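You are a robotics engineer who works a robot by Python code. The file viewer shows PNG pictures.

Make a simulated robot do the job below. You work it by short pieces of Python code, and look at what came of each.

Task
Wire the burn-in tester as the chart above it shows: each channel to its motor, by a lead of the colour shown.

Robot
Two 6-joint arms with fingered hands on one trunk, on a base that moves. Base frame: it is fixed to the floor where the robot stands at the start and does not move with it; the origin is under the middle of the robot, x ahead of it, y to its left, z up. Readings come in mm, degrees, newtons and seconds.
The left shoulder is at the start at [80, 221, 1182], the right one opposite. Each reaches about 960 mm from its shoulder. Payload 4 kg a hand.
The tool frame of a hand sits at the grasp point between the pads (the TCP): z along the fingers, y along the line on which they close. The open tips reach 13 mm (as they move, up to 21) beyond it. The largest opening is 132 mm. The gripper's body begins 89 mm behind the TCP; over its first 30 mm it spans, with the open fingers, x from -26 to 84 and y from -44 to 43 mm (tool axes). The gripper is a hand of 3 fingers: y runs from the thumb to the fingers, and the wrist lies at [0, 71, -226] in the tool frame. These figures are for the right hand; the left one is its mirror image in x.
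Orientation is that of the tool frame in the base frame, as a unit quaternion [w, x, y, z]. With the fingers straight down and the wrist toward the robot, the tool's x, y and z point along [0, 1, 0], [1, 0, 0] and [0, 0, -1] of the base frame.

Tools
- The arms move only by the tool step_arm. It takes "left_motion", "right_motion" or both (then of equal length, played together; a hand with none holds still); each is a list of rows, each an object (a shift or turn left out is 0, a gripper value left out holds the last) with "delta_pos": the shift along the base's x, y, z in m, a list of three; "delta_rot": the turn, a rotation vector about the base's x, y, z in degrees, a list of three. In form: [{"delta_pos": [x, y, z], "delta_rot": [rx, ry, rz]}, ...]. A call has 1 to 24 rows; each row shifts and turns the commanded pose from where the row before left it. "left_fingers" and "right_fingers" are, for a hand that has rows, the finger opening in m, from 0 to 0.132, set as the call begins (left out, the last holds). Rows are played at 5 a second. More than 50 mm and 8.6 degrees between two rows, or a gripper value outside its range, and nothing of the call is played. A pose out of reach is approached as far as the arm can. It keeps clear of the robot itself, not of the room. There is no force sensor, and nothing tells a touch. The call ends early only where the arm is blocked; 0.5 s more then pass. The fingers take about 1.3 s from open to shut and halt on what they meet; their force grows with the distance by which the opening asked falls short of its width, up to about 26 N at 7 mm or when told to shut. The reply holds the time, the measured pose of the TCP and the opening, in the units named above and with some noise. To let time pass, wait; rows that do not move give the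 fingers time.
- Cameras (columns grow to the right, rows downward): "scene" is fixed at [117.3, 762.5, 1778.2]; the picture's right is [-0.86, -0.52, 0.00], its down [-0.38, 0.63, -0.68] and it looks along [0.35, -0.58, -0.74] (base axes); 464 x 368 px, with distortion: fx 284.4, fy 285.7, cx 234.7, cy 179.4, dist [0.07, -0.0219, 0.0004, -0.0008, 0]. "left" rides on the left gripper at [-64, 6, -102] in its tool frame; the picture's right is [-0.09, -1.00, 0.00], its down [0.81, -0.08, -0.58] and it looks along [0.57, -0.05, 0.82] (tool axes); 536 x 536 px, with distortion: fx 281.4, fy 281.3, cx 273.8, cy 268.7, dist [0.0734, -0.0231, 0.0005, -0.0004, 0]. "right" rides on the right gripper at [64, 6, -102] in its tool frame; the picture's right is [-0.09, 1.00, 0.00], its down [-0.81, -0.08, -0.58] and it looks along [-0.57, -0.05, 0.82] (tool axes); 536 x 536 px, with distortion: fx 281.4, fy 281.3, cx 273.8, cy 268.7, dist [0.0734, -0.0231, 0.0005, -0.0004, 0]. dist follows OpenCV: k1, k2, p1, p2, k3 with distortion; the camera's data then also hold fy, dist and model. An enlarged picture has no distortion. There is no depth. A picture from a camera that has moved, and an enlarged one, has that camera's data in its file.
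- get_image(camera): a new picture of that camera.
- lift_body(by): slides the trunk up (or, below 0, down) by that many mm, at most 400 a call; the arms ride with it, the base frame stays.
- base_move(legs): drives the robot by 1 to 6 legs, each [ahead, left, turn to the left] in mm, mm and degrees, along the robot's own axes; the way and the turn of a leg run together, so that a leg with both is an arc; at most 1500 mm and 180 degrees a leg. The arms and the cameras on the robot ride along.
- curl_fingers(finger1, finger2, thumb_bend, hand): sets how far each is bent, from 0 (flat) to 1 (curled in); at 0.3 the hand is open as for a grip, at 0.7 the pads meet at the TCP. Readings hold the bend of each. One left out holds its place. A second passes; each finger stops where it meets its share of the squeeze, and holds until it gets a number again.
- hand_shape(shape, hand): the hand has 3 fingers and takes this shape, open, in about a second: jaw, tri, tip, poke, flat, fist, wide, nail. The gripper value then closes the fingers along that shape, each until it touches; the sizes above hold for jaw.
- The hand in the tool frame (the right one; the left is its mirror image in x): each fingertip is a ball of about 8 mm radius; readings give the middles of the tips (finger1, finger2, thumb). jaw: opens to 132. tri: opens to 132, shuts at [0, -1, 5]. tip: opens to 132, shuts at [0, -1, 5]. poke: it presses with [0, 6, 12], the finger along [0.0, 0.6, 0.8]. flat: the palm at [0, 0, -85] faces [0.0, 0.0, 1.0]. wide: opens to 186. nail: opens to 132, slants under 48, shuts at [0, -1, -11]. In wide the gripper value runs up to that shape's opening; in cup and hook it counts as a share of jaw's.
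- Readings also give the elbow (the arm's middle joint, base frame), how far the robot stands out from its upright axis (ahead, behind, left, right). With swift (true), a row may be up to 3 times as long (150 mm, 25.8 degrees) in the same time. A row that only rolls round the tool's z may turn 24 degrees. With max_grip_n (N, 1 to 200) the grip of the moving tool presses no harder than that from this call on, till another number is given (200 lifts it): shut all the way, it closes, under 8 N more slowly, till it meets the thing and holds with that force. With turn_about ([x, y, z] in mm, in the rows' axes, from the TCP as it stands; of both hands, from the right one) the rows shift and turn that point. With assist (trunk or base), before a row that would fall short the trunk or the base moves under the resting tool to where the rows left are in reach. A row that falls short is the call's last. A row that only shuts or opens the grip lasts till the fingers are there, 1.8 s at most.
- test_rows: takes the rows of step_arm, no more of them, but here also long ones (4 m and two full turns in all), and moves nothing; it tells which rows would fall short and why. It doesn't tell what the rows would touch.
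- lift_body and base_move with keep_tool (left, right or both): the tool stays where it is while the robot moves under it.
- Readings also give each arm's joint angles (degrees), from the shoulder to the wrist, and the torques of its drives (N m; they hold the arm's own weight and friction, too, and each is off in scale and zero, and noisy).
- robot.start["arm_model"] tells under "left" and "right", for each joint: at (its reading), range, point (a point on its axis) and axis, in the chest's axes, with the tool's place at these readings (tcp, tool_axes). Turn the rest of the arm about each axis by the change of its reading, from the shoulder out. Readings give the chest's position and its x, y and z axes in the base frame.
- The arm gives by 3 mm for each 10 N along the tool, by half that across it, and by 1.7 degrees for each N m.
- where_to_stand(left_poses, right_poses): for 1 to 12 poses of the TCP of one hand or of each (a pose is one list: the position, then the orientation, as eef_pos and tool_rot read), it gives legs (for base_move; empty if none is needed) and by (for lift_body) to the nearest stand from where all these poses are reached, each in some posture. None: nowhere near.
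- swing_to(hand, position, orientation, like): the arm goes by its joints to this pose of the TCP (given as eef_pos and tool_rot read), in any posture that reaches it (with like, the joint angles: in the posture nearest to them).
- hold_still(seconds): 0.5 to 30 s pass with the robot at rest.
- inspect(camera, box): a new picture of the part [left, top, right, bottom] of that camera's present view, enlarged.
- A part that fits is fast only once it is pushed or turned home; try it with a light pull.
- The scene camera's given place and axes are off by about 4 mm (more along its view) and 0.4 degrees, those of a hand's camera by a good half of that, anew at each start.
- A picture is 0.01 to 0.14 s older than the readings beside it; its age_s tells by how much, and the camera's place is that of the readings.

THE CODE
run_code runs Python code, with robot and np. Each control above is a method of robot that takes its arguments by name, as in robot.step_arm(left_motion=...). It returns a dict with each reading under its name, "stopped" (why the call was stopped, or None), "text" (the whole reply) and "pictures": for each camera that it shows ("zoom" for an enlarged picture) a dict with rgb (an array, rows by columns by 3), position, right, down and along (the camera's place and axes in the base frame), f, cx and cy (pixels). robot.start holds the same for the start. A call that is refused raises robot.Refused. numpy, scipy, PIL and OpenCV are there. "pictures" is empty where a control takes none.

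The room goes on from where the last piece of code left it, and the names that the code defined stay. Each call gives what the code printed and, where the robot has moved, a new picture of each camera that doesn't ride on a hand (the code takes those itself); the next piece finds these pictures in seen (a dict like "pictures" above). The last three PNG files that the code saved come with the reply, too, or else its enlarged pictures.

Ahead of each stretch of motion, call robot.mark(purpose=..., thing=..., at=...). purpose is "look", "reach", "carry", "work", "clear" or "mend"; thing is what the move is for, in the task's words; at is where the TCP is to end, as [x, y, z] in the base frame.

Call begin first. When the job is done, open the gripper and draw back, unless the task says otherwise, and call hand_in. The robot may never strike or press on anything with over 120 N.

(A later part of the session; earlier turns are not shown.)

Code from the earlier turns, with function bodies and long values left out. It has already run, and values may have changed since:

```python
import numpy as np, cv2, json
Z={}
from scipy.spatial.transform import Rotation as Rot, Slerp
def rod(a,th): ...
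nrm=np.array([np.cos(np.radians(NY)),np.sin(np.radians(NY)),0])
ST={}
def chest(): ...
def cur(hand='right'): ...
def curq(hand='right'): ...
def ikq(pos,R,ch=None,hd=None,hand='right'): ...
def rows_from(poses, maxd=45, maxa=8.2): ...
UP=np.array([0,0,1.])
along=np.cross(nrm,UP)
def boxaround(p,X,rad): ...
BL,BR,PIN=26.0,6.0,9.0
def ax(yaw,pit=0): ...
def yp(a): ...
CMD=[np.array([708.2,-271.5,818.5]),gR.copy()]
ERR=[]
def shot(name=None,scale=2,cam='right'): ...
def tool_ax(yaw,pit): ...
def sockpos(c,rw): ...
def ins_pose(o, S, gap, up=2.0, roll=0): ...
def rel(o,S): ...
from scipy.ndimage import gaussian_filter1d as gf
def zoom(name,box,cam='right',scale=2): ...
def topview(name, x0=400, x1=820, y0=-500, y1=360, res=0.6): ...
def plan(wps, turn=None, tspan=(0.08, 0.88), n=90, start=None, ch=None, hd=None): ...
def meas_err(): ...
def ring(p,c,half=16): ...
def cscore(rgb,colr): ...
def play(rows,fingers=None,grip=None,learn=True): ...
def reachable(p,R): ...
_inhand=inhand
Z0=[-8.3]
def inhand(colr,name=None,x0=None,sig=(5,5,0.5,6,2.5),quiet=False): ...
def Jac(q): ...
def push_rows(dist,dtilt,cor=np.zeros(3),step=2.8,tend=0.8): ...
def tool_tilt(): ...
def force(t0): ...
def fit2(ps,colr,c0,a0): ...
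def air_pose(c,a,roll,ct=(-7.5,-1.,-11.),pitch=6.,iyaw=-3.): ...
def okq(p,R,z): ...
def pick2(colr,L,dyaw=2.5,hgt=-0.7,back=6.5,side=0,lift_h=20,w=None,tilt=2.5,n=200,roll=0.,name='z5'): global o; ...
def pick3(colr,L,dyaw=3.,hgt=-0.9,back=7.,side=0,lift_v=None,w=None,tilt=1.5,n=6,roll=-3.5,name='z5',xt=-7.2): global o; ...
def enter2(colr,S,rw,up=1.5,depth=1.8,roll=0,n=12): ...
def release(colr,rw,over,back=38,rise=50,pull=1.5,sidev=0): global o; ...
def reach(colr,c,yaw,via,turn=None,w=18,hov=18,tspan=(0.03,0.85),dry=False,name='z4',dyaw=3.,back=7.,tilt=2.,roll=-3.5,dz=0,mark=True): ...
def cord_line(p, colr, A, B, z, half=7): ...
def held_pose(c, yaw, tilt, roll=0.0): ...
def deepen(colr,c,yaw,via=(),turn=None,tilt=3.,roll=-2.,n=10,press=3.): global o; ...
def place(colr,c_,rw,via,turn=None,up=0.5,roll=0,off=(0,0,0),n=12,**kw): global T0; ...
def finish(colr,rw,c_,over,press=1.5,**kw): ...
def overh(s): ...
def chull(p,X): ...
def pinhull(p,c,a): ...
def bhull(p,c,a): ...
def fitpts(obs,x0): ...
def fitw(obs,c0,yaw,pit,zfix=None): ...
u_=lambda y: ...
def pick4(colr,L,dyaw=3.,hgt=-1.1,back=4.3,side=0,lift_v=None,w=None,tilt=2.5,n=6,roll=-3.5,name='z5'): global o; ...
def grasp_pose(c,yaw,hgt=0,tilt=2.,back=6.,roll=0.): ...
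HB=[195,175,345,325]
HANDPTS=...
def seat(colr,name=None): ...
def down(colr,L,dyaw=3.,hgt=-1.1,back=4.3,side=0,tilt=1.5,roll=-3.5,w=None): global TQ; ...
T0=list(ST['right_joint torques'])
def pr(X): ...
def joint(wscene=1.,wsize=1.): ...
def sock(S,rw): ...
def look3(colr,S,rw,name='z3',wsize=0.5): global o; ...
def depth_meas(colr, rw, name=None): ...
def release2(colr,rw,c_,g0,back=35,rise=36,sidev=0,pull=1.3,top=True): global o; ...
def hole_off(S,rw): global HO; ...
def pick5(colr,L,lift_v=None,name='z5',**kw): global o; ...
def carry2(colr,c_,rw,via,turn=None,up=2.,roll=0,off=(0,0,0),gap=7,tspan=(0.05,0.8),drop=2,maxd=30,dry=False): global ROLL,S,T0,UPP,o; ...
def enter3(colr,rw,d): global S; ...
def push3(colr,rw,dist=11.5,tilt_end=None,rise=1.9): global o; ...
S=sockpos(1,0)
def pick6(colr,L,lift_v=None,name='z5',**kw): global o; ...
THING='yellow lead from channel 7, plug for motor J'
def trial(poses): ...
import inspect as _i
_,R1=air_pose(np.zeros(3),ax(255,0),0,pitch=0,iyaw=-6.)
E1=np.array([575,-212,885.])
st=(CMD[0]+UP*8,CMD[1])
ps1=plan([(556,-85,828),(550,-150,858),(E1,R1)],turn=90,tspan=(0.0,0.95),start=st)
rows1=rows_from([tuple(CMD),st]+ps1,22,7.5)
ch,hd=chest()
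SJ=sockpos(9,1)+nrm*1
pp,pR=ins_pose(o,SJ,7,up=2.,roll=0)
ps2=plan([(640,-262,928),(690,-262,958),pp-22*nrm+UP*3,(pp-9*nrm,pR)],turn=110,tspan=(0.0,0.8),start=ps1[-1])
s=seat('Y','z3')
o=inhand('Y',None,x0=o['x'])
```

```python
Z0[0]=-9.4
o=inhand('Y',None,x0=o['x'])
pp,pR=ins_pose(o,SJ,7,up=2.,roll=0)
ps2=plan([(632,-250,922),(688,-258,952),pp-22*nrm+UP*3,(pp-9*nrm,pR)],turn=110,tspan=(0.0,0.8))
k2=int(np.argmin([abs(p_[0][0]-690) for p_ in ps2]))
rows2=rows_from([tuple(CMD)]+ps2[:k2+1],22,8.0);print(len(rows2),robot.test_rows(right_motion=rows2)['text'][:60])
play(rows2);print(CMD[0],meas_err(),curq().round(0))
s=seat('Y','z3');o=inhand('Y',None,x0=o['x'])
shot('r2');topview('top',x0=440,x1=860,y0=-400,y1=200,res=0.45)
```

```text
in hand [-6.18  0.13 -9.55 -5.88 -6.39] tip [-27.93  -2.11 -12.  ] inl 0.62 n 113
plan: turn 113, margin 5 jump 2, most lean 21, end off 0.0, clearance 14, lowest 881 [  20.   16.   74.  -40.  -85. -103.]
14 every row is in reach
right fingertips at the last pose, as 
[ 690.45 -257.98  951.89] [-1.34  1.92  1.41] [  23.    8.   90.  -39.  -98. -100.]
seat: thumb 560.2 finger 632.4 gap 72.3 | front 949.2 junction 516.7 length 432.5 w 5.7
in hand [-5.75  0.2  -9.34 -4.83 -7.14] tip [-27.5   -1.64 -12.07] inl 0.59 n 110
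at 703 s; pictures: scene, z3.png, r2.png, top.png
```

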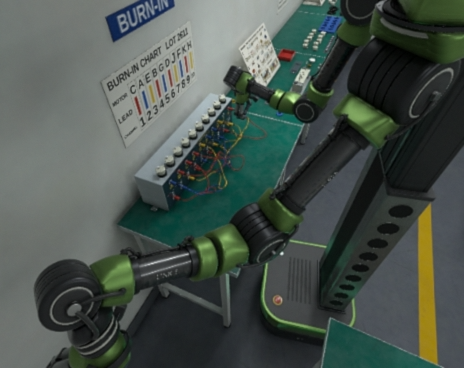

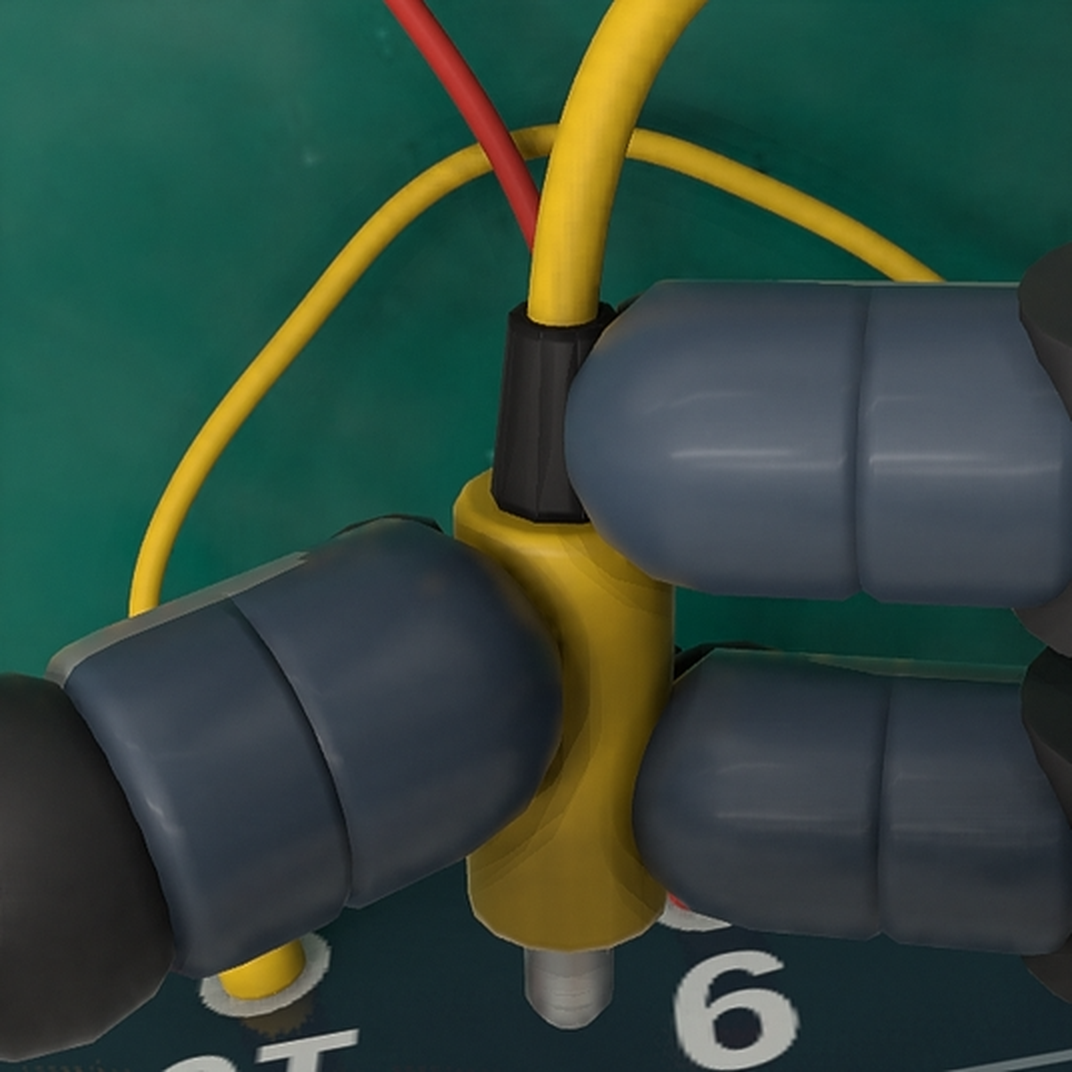

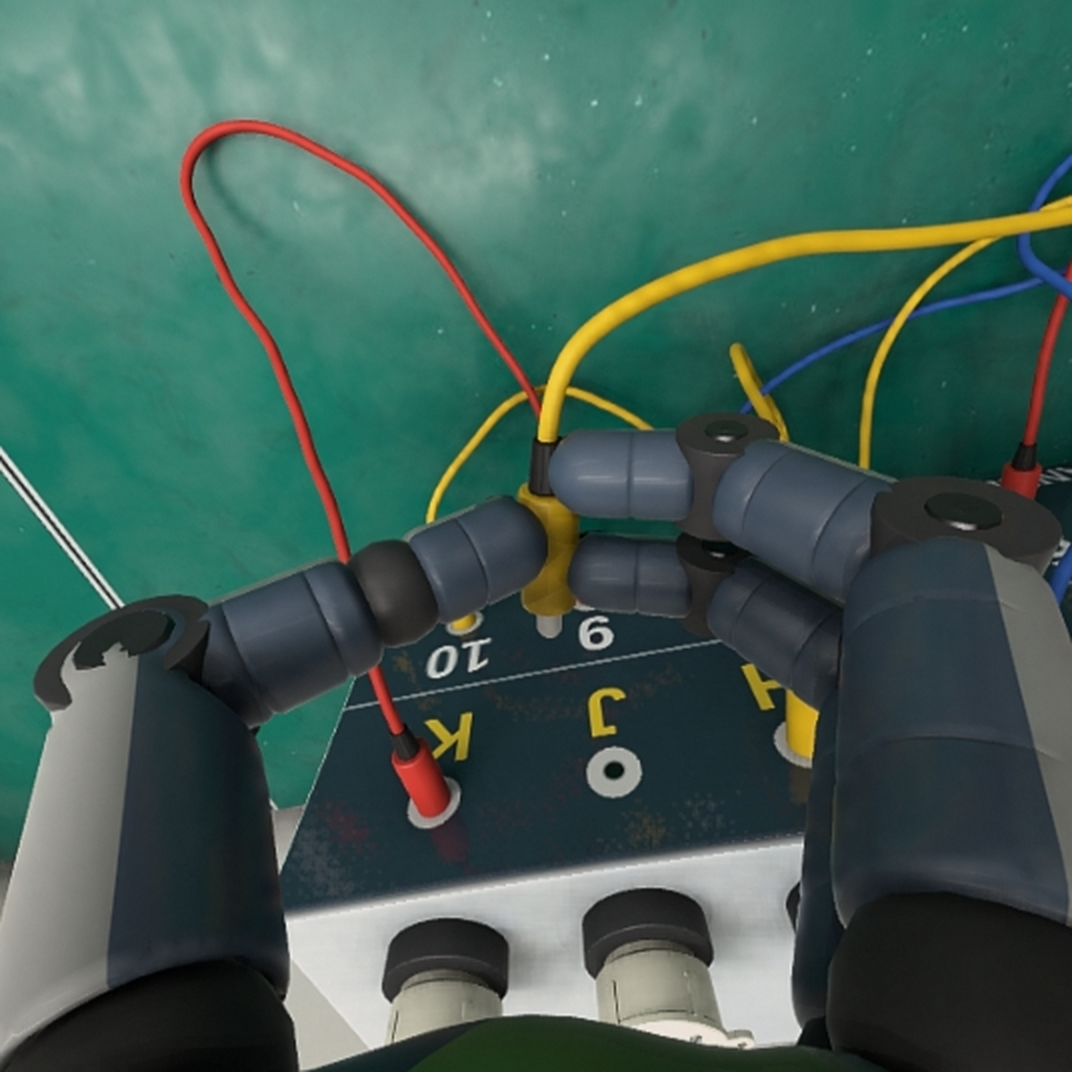

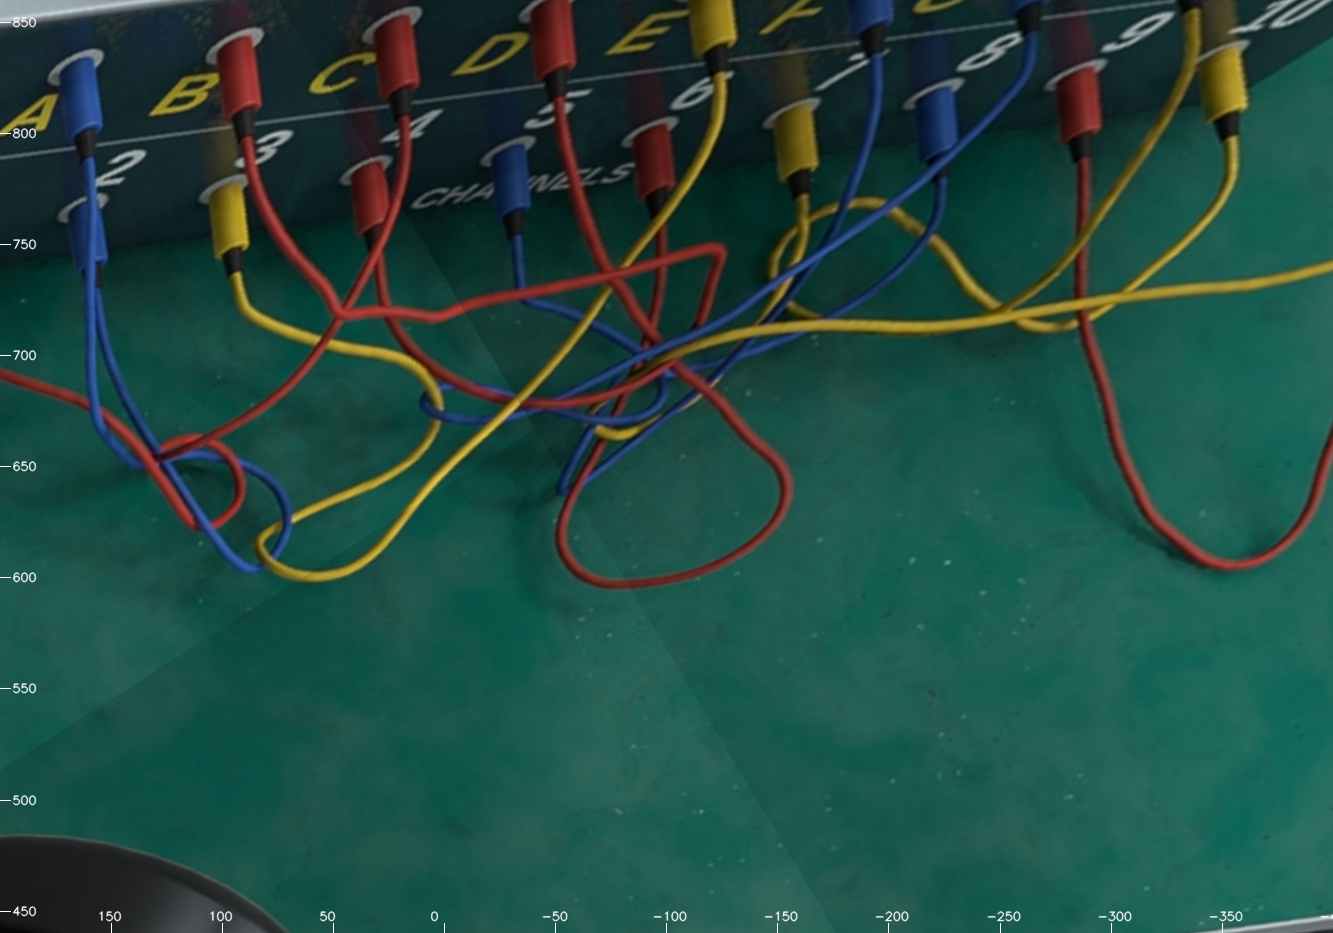

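```python
Z0[0]=-8.8
o=inhand('Y',None,x0=o['x'])
b=shot();p=zoom(None,boxaround(b,sockpos(9,1),22));r_=ring(p,sockpos(9,1));print(None if r_ is None else (r_[0]-sockpos(9,1),r_[1]))
ps=carry2('Y',9,1,[],turn=10,up=4.,roll=0,off=(1,0,0),tspan=(0.0,0.7),dry=True)
print(np.degrees(np.arccos(-ps[-1][1][2,2])),ps[-1][1][:,2]@nrm)
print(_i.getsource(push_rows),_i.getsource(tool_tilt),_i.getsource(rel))
```

```text
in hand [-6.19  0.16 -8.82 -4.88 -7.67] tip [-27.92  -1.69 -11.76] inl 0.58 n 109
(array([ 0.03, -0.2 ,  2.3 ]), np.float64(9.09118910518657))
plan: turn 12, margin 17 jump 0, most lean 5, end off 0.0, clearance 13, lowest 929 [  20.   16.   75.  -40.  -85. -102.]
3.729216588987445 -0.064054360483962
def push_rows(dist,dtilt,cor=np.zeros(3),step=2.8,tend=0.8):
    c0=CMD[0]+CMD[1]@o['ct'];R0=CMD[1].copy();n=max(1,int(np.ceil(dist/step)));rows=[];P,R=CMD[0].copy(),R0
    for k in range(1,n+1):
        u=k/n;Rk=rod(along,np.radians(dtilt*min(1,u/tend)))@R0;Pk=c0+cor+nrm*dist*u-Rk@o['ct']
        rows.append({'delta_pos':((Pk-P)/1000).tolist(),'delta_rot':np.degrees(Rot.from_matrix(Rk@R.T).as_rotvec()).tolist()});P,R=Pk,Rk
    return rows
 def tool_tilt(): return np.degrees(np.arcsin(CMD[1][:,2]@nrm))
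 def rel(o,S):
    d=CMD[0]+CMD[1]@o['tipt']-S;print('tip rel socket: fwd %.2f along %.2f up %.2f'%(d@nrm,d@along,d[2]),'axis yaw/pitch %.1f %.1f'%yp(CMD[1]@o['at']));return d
at 703 s; pictures: 3037_zoom.png, 3040_zoom.png
```

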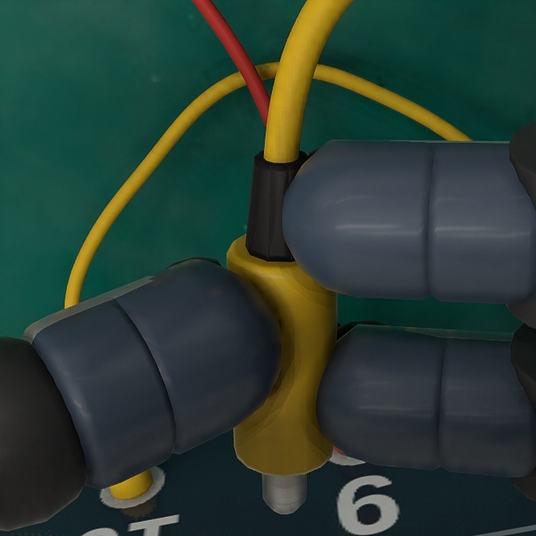

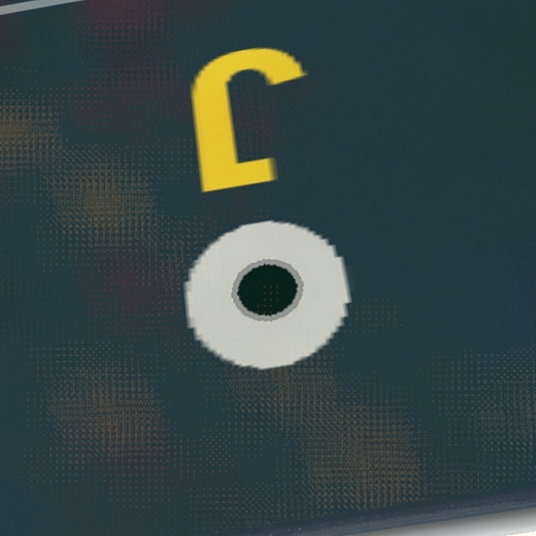

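```python
d=carry2('Y',9,1,[],turn=10,up=4.,roll=0,off=(0.5,0,1.5),tspan=(0.0,0.7),gap=6)
print(d, ST['time'] if 'time' in ST else None)
```

```text
plan: turn 12, margin 17 jump 0, most lean 5, end off 0.0, clearance 13, lowest 930 [  20.   16.   75.  -40.  -86. -102.]
t 704.0 rows 6 [ 765.05 -249.19  927.97] err [-2.12  0.76  1.43] [  20.   17.   74.  -40.  -85. -102.]
seat: thumb 560.3 finger 632.0 gap 71.7 | front 951.9 junction 515.8 length 436.1 w 5.7
hole offset [-0.23 -0.5 ] r 3.27 ring 8.97 True
hand [-6.22  0.05 -8.92 -5.41 -8.47] | socket by size fwd 3.70 n 529 | tip rel socket: fwd -9.68 along 0.81 up 3.75 axis yaw/pitch 7.1 4.8
[-9.49 -2.09  3.75] 704.0
at 704 s; pictures: scene, z2.png
```

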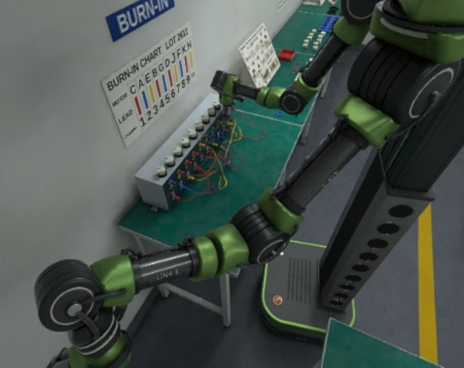

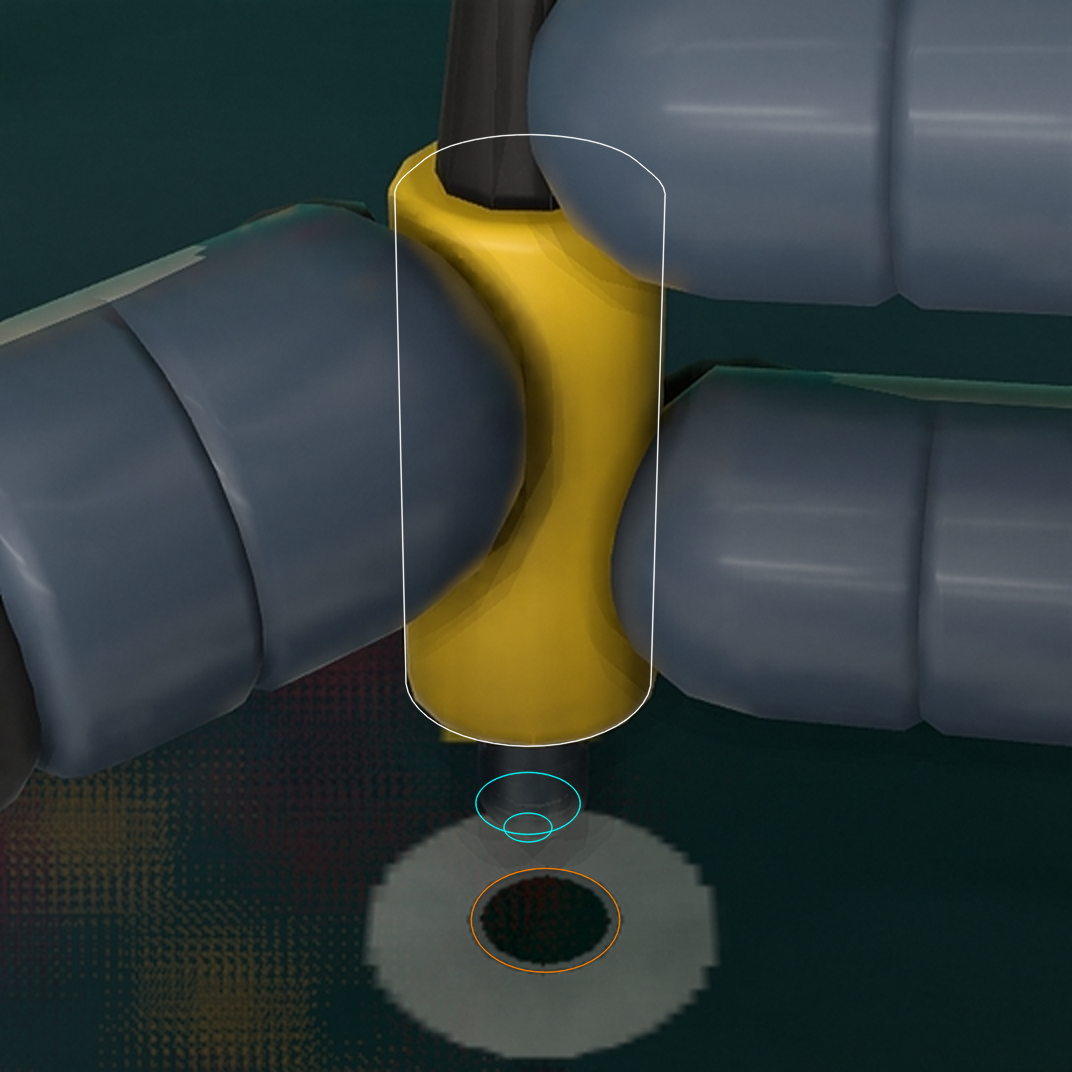

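```python
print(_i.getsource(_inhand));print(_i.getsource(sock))
for z in (-8,-9,-10,-11):
    oo=_inhand('Y',None,np.array([-5,0,z,-5,-7.]),(5,5,5,6,5),False)
```

```text
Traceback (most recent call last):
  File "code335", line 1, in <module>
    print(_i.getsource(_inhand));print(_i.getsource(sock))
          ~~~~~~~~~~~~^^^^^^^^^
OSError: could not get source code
at 704 s; pictures: none, as the robot has not moved
```

```python
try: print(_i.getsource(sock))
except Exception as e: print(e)
for z in (-8,-9,-10,-11):
    oo=_inhand('Y',None,np.array([-5,0,z,-5,-7.]),(5,5,5,6,5),False)
pn=zoom('z3',HB);p0=Z['z1']
def widths(p,rows):
    cs=gf(cscore(p['rgb'].astype(float),'Y').astype(float),0.7)
    for r in rows:
        v=cs[r-1:r+2].mean(0);g=np.gradient(v)
        def sub(g,a,b):
            i=a+int(np.argmax(g[a:b]));return i+0.5*(g[i-1]-g[i+1])/(g[i-1]-2*g[i]+g[i+1])
        l=sub(g,212,240);rr=sub(-g,322,345);print(r,'%.1f %.1f w %.1f'%(l,rr,rr-l))
widths(p0,[255,265,300,340,400,420,430]);print();widths(pn,[255,262,300,315,330,432,440,448])
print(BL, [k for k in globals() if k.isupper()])
```

```text
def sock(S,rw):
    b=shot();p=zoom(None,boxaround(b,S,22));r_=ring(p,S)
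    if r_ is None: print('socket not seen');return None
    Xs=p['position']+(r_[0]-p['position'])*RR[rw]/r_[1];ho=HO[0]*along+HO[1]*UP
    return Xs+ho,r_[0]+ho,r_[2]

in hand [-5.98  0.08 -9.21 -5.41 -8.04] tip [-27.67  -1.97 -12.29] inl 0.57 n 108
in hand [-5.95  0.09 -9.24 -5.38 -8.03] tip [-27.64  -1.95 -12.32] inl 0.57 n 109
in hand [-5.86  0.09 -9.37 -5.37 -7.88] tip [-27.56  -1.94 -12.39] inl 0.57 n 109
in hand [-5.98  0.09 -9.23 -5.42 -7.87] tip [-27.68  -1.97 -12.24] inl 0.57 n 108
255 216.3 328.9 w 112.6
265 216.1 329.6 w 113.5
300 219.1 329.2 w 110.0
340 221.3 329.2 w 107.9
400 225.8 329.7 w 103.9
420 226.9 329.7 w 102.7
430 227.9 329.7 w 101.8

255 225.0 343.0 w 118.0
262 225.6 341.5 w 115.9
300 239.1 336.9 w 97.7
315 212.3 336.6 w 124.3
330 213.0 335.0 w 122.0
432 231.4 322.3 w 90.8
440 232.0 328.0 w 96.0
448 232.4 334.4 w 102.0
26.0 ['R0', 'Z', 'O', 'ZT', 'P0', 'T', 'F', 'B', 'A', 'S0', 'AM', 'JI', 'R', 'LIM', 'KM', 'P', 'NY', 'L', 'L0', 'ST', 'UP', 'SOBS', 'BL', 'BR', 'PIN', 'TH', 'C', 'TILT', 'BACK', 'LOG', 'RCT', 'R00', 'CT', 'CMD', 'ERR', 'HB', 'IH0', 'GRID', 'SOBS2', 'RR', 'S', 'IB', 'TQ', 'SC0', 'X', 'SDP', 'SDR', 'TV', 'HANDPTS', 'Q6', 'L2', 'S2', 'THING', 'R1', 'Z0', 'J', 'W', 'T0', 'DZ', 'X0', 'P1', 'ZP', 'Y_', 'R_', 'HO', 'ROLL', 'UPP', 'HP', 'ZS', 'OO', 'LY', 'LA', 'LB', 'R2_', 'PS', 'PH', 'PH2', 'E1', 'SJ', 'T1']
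at 704 s; pictures: z3.png
```

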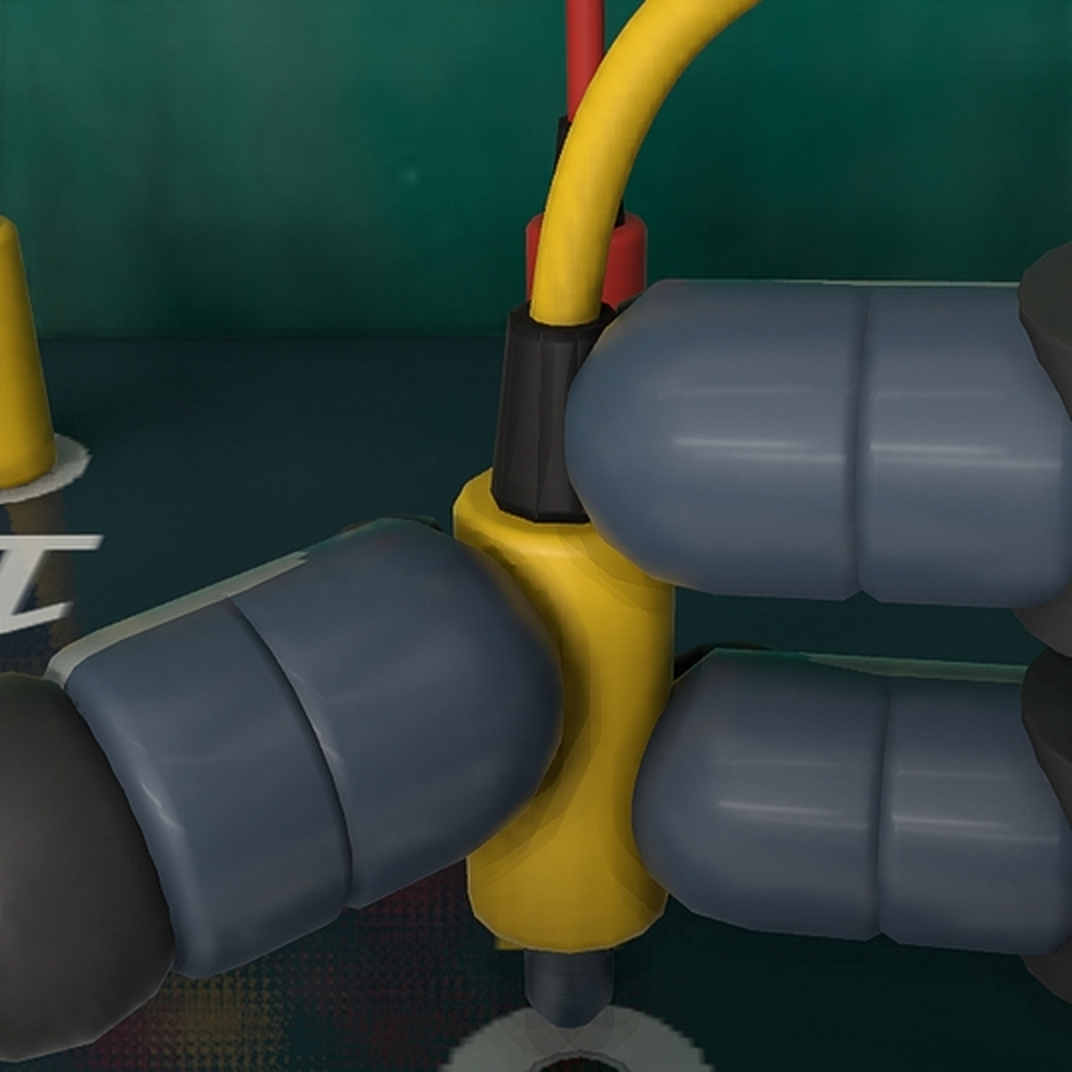

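```python
Z0[0]=-9.2
o=inhand('Y',None,x0=o['x'])
S,d=look3('Y',S,1,'z2',wsize=1.0)
s=enter3('Y',1,d)
```

```text
in hand [-6.01  0.08 -9.18 -5.37 -8.11] tip [-27.69  -1.96 -12.29] inl 0.57 n 108
hand [-6.    0.08 -9.2  -5.39 -8.06] | socket by size fwd -0.09 n 553 | tip rel socket: fwd -9.78 along 0.79 up 3.80 axis yaw/pitch 7.1 4.4
hand [-6.01  0.08 -9.21 -5.4  -8.12] | socket by size fwd 0.38 n 590 | tip rel socket: fwd -2.19 along -0.50 up 0.57 axis yaw/pitch 7.6 4.1
seat: thumb 560.4 finger 630.1 gap 69.7 | front 951.8 junction 513.6 length 438.2 w 5.6
force fwd 8.1 along 0.4 up -0.9, moment about left 1.08
at 706 s; pictures: scene, z2.png, z3.png, z4.png
```

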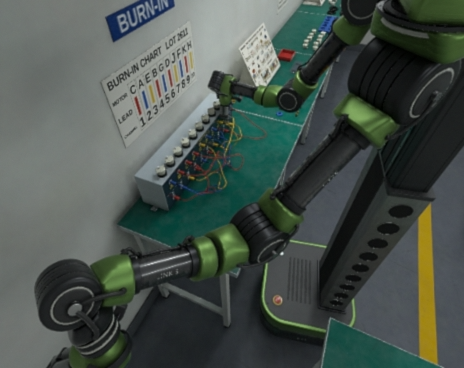

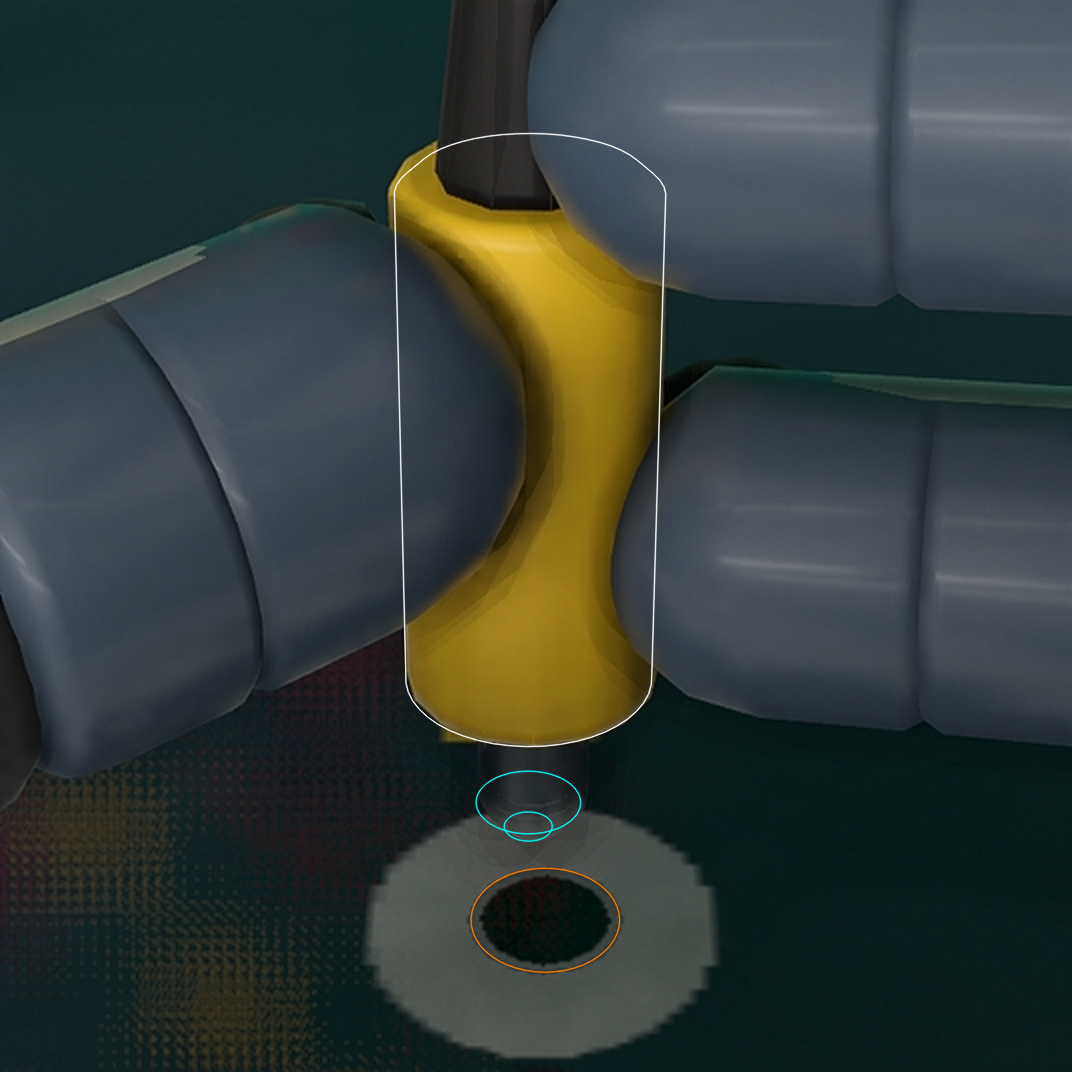

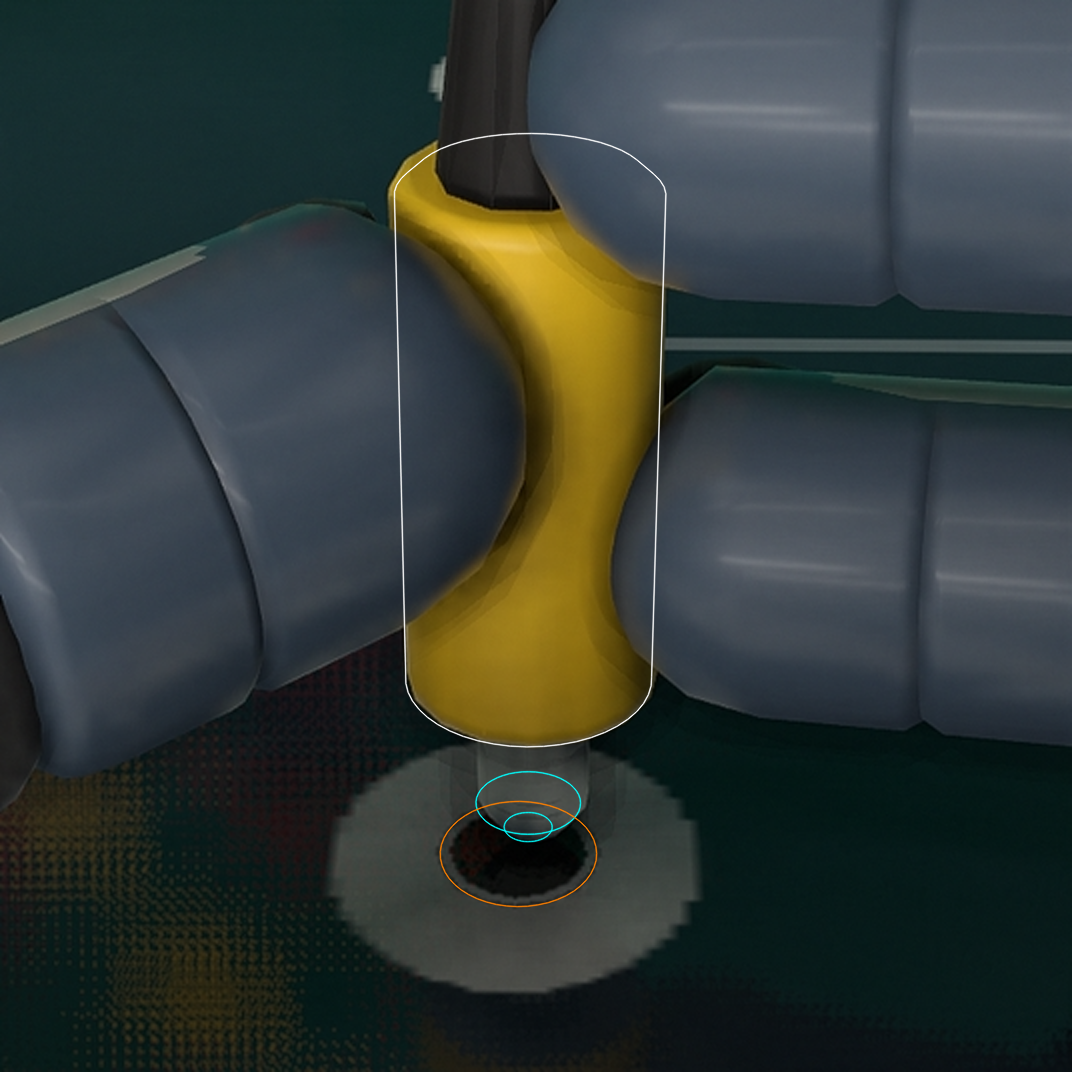

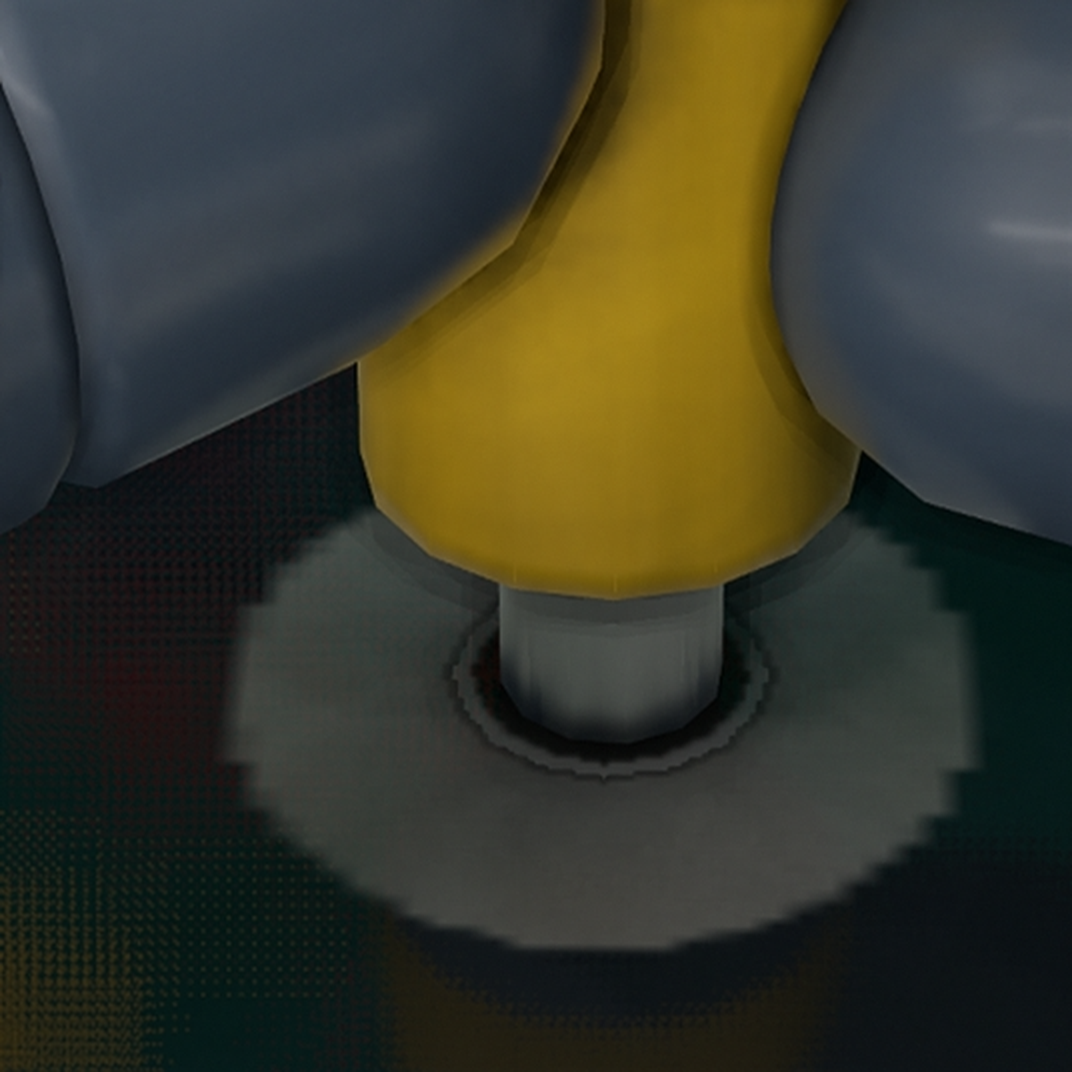

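```python
print(tool_tilt())
g=push3('Y',1,dist=12.0,tilt_end=2.2,rise=1.5)
zoom('z4',[240,275,300,335])
```

```text
-4.055563404934961
time: 707.1
left_eef_pos: [376.9, 829.7, 1149.9]
left_tool_rot: [-0.047, 0.554, 0.795, 0.242]
left_gripper_width: 132.0
left_shape: jaw
left_bend: [0.3, 0.3, 0.3]
left_fingertips: [[-12.2, 73.5, 5.5], [11.2, 74.2, 4.6], [-0.3, -74.6, 4.0]]
left_joint angles: [40.8, 37.6, 0.0, 77.6, -30.6, -115.9, -47.2]
left_joint torques: [0.87, 27.95, 0.13, 5.24, -0.36, 0.13, 0.28]
left_elbow: [239.6, 461.0, 1263.1]
right_eef_pos: [779.2, -245.4, 925.6]
right_tool_rot: [0.014, -0.11, 0.994, -0.008]
right_gripper_width: 5.4
right_shape: nail
right_bend: [0.74, 0.73, 0.57]
right_fingertips: [[12.0, 10.3, -10.8 ...  [-2.26, 26.77, -0.75, 12.24, -0.01, 3.91, 1.29]
right_elbow: [413.7, -178.7, 1187.4]
right joints allow a turn about the tool's z of: [90.0, -60.0]
trunk travel left (down, up): [-791.0, 49.0]
robot x, y, heading: [118.8, -3.4, 20.4]
stands out: [615.0, 290.0, 705.0, 531.0]
chest position: [117.9, 3.0, 1536.2]
chest axes: [[0.9371, 0.3492, 0.0], [-0.3492, 0.9371, -0.0012], [-0.0004, 0.0011, 1.0]]
CMD was [ 790.36 -245.94  925.45]
Traceback (most recent call last):
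  File "code338", line 2, in <module>
    g=push3('Y',1,dist=12.0,tilt_end=2.2,rise=1.5)
  File "code223", line 54, in push3
    play(rows+[{'delta_pos':[0,0,0]}]);print('lag %.1f'%(-meas_err()@nrm));force(T0);seat(colr)
    ~~~~^^^^^^^^^^^^^^^^^^^^^^^^^^^^^^
  File "code71", line 16, in play
    print(r['text'][:600],'...',r['text'][-400:]);print('CMD was',CMD[0]);CMD[1]=R;resync();raise RuntimeError('arm did not follow')
                                                                                            ^^^^^^^^^^^^^^^^^^^^^^^^^^^^^^^^^^^^^^^^
RuntimeError: arm did not follow
at 707 s; pictures: scene, 3090_zoom.png
```

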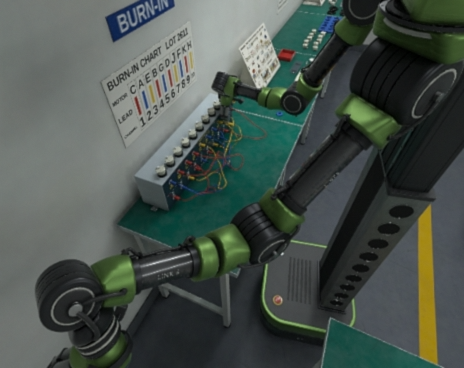

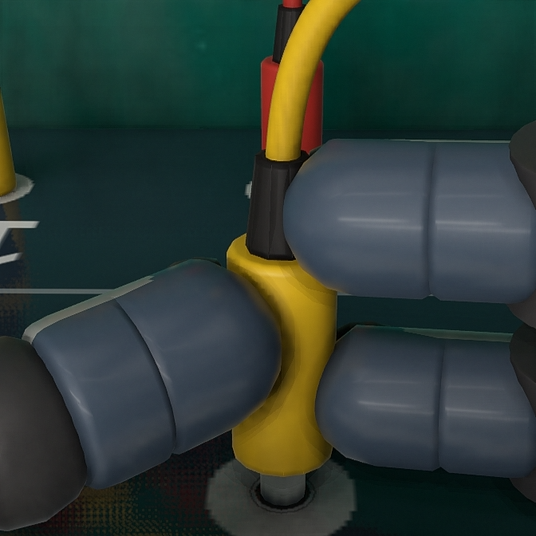

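```python
print(CMD, cur(), ST['stopped'] if 'stopped' in ST else None)
print(ST['text'][:200] if 'text' in ST else '')
force(T0);s=seat('Y','z3');zoom('z4',[240,275,300,335]);shot('r2')
```

```text
[array([ 780.38, -246.18,  924.67]), array([[-0.98, -0.22,  0.03],
       [-0.22,  0.98, -0.01],
       [-0.03, -0.02, -1.  ]])] (array([ 779.2, -245.4,  925.6]), array([[-0.98, -0.22,  0.03],
       [-0.22,  0.98, -0.01],
       [-0.03, -0.02, -1.  ]])) None

force fwd 17.6 along -0.3 up 2.9, moment about left 0.05
seat: thumb 559.3 finger 624.9 gap 65.6 | front 933.3 junction 497.8 length 435.5 w 5.4
at 707 s; pictures: z3.png, z4.png, r2.png
```

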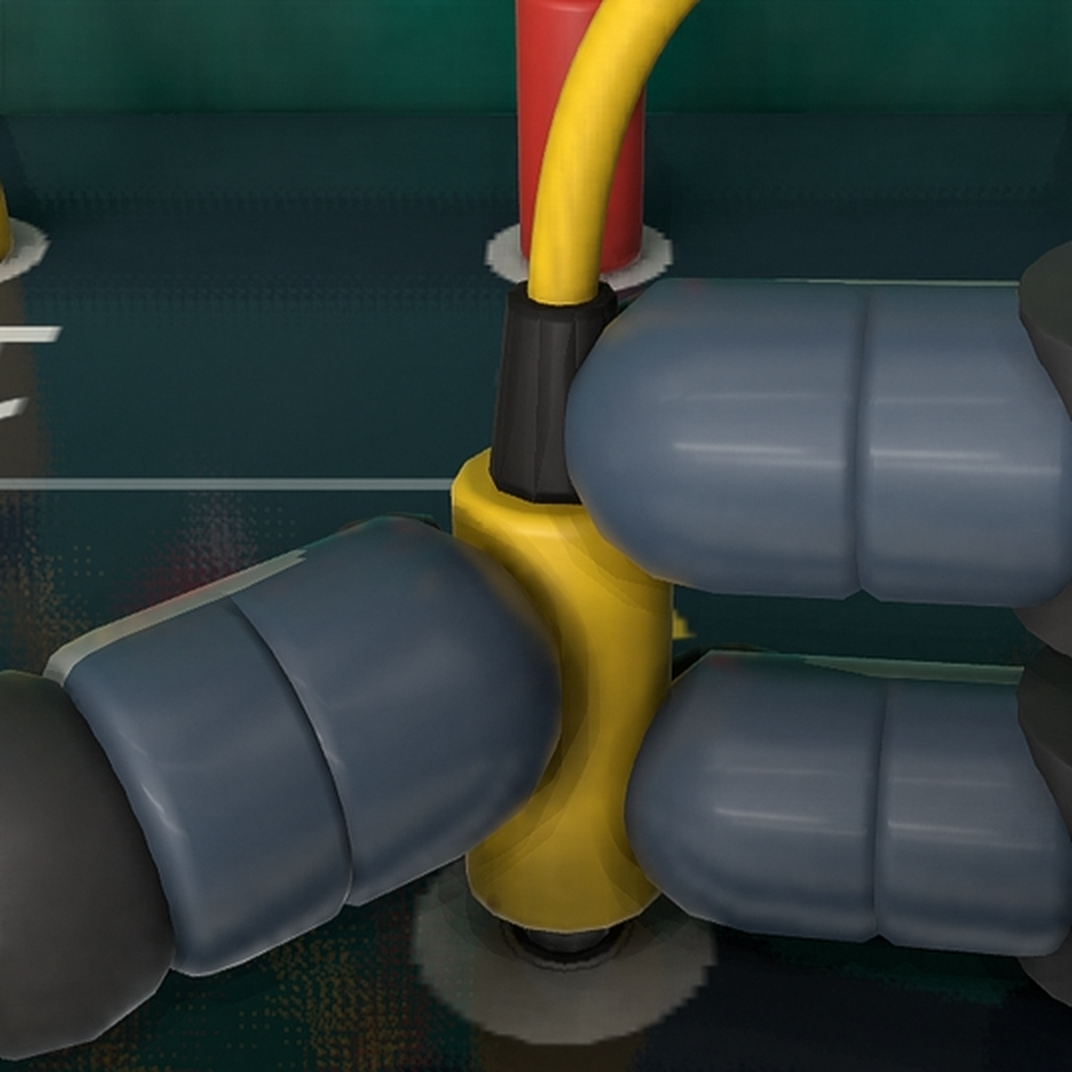

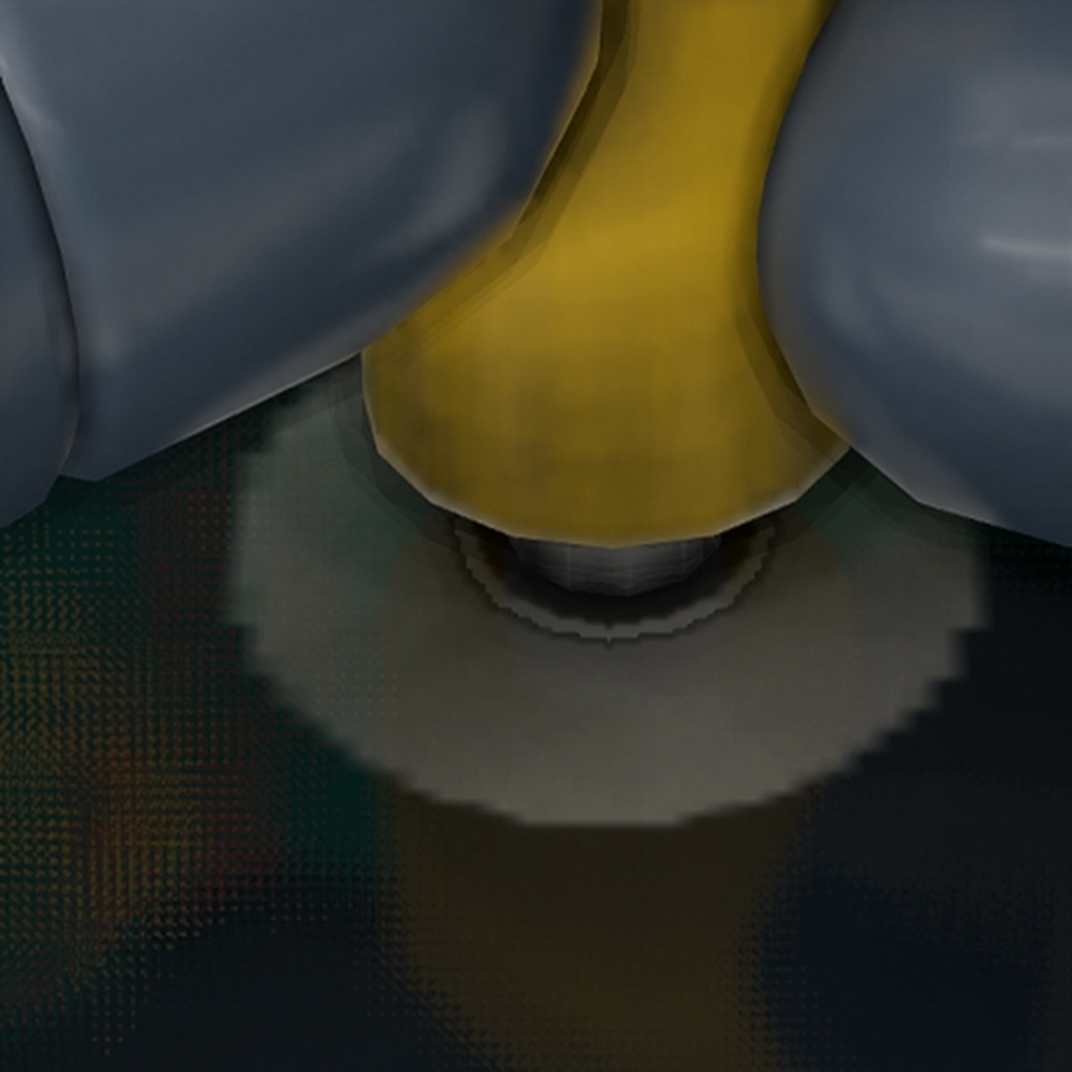

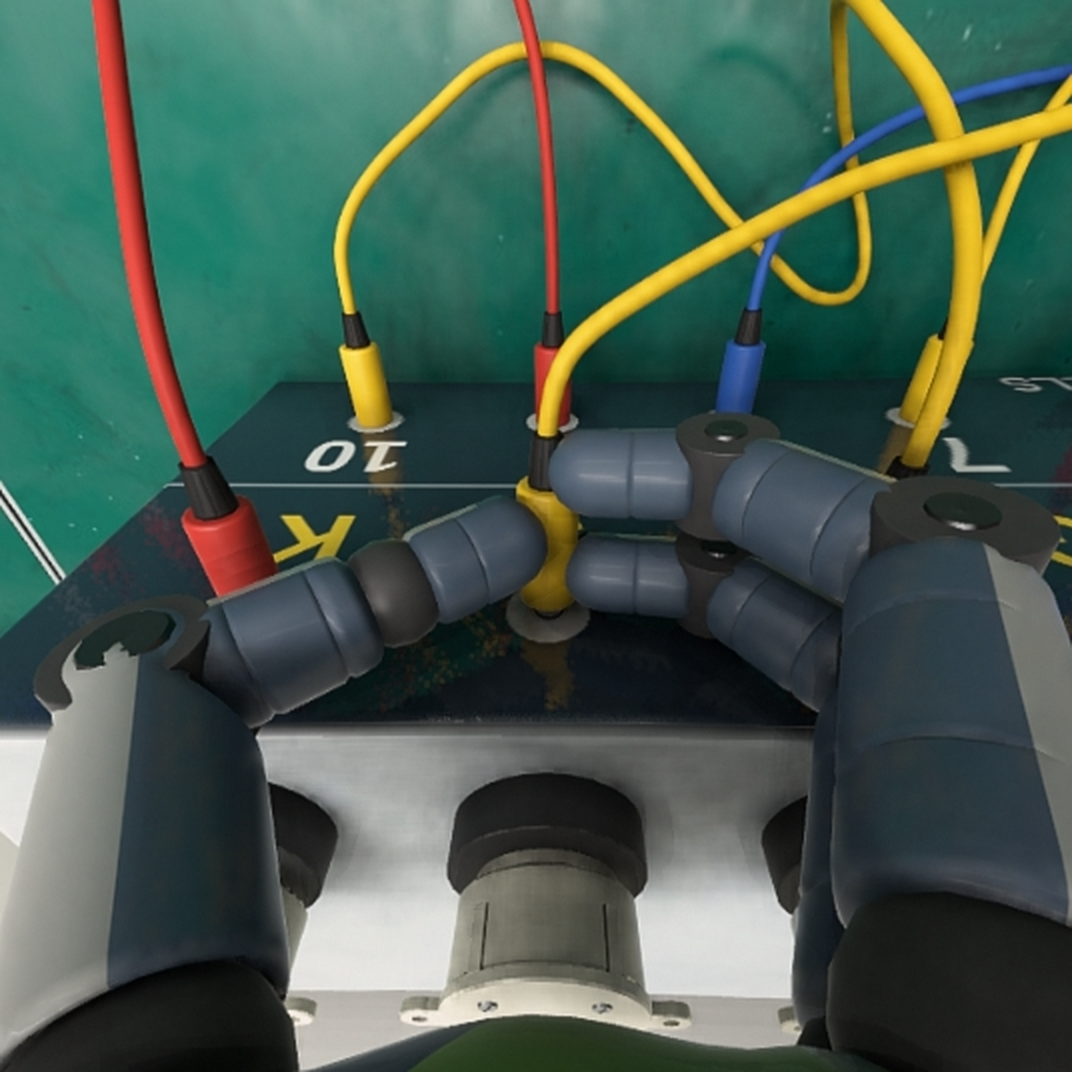

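```python
Pm,Rm=cur()
o=inhand('Y','z5',x0=o['x'])
print('plug pitch/yaw (measured hand)',yp(CMD[1]@o['at']),'hand tilt',tool_tilt())
g=depth_meas('Y',1)
print(HANDPTS.shape);print(HANDPTS[HANDPTS[:,2]>-75].round(0))
ob=dict(o);ob['at']=tool_ax(-5.39,-8.06)
Rb=ins_pose(ob,S,2.0,up=4.,roll=0)[1];print(np.degrees(np.arcsin(Rb[:,2]@nrm)))
Rc=rod(along,np.radians(2.2+4.0556))@Rb
print(np.degrees(Rot.from_matrix(Rm@Rc.T).as_rotvec()),ERR[-3:])
print(S,ST['right_fingertips'])
```

```text
in hand [-4.4   0.16 -9.24 -4.16 -7.21] tip [-26.17  -1.42 -12.  ] inl 0.51 n 111
plug pitch/yaw (measured hand) (np.float64(8.605073084698663), np.float64(8.774702282712887)) hand tilt 1.5830004350135878
gap 5.70 (edge -1.05, contrast 5.06)
(19, 3)
[[ 12.  19.  -3.]
 [-12.  19.  -3.]
 [  0. -19.  -3.]
 [ 22.  45. -12.]
 [-22.  45. -12.]
 [  0. -45. -18.]
 [ 25.  68. -50.]
 [-25.  68. -50.]
 [ 12. -72. -50.]
 [-12. -72. -50.]
 [-30.   0.  -6.]]
-4.06034710280884
[-0.27  0.58 -0.25] [array([-3.34,  0.87,  1.85,  0.28, -0.35, -0.05]), array([-2.67,  1.3 ,  0.96, -0.45,  0.15, -0.14]), array([-4.36,  0.86,  2.72, -0.43,  0.04,  0.09])]
[ 803.11 -243.68  934.38] [[12.0, 10.3, -10.8], [-12.6, 10.9, -11.3], [-0.4, -8.5, -15.4]]
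at 707 s; pictures: z5.png
```

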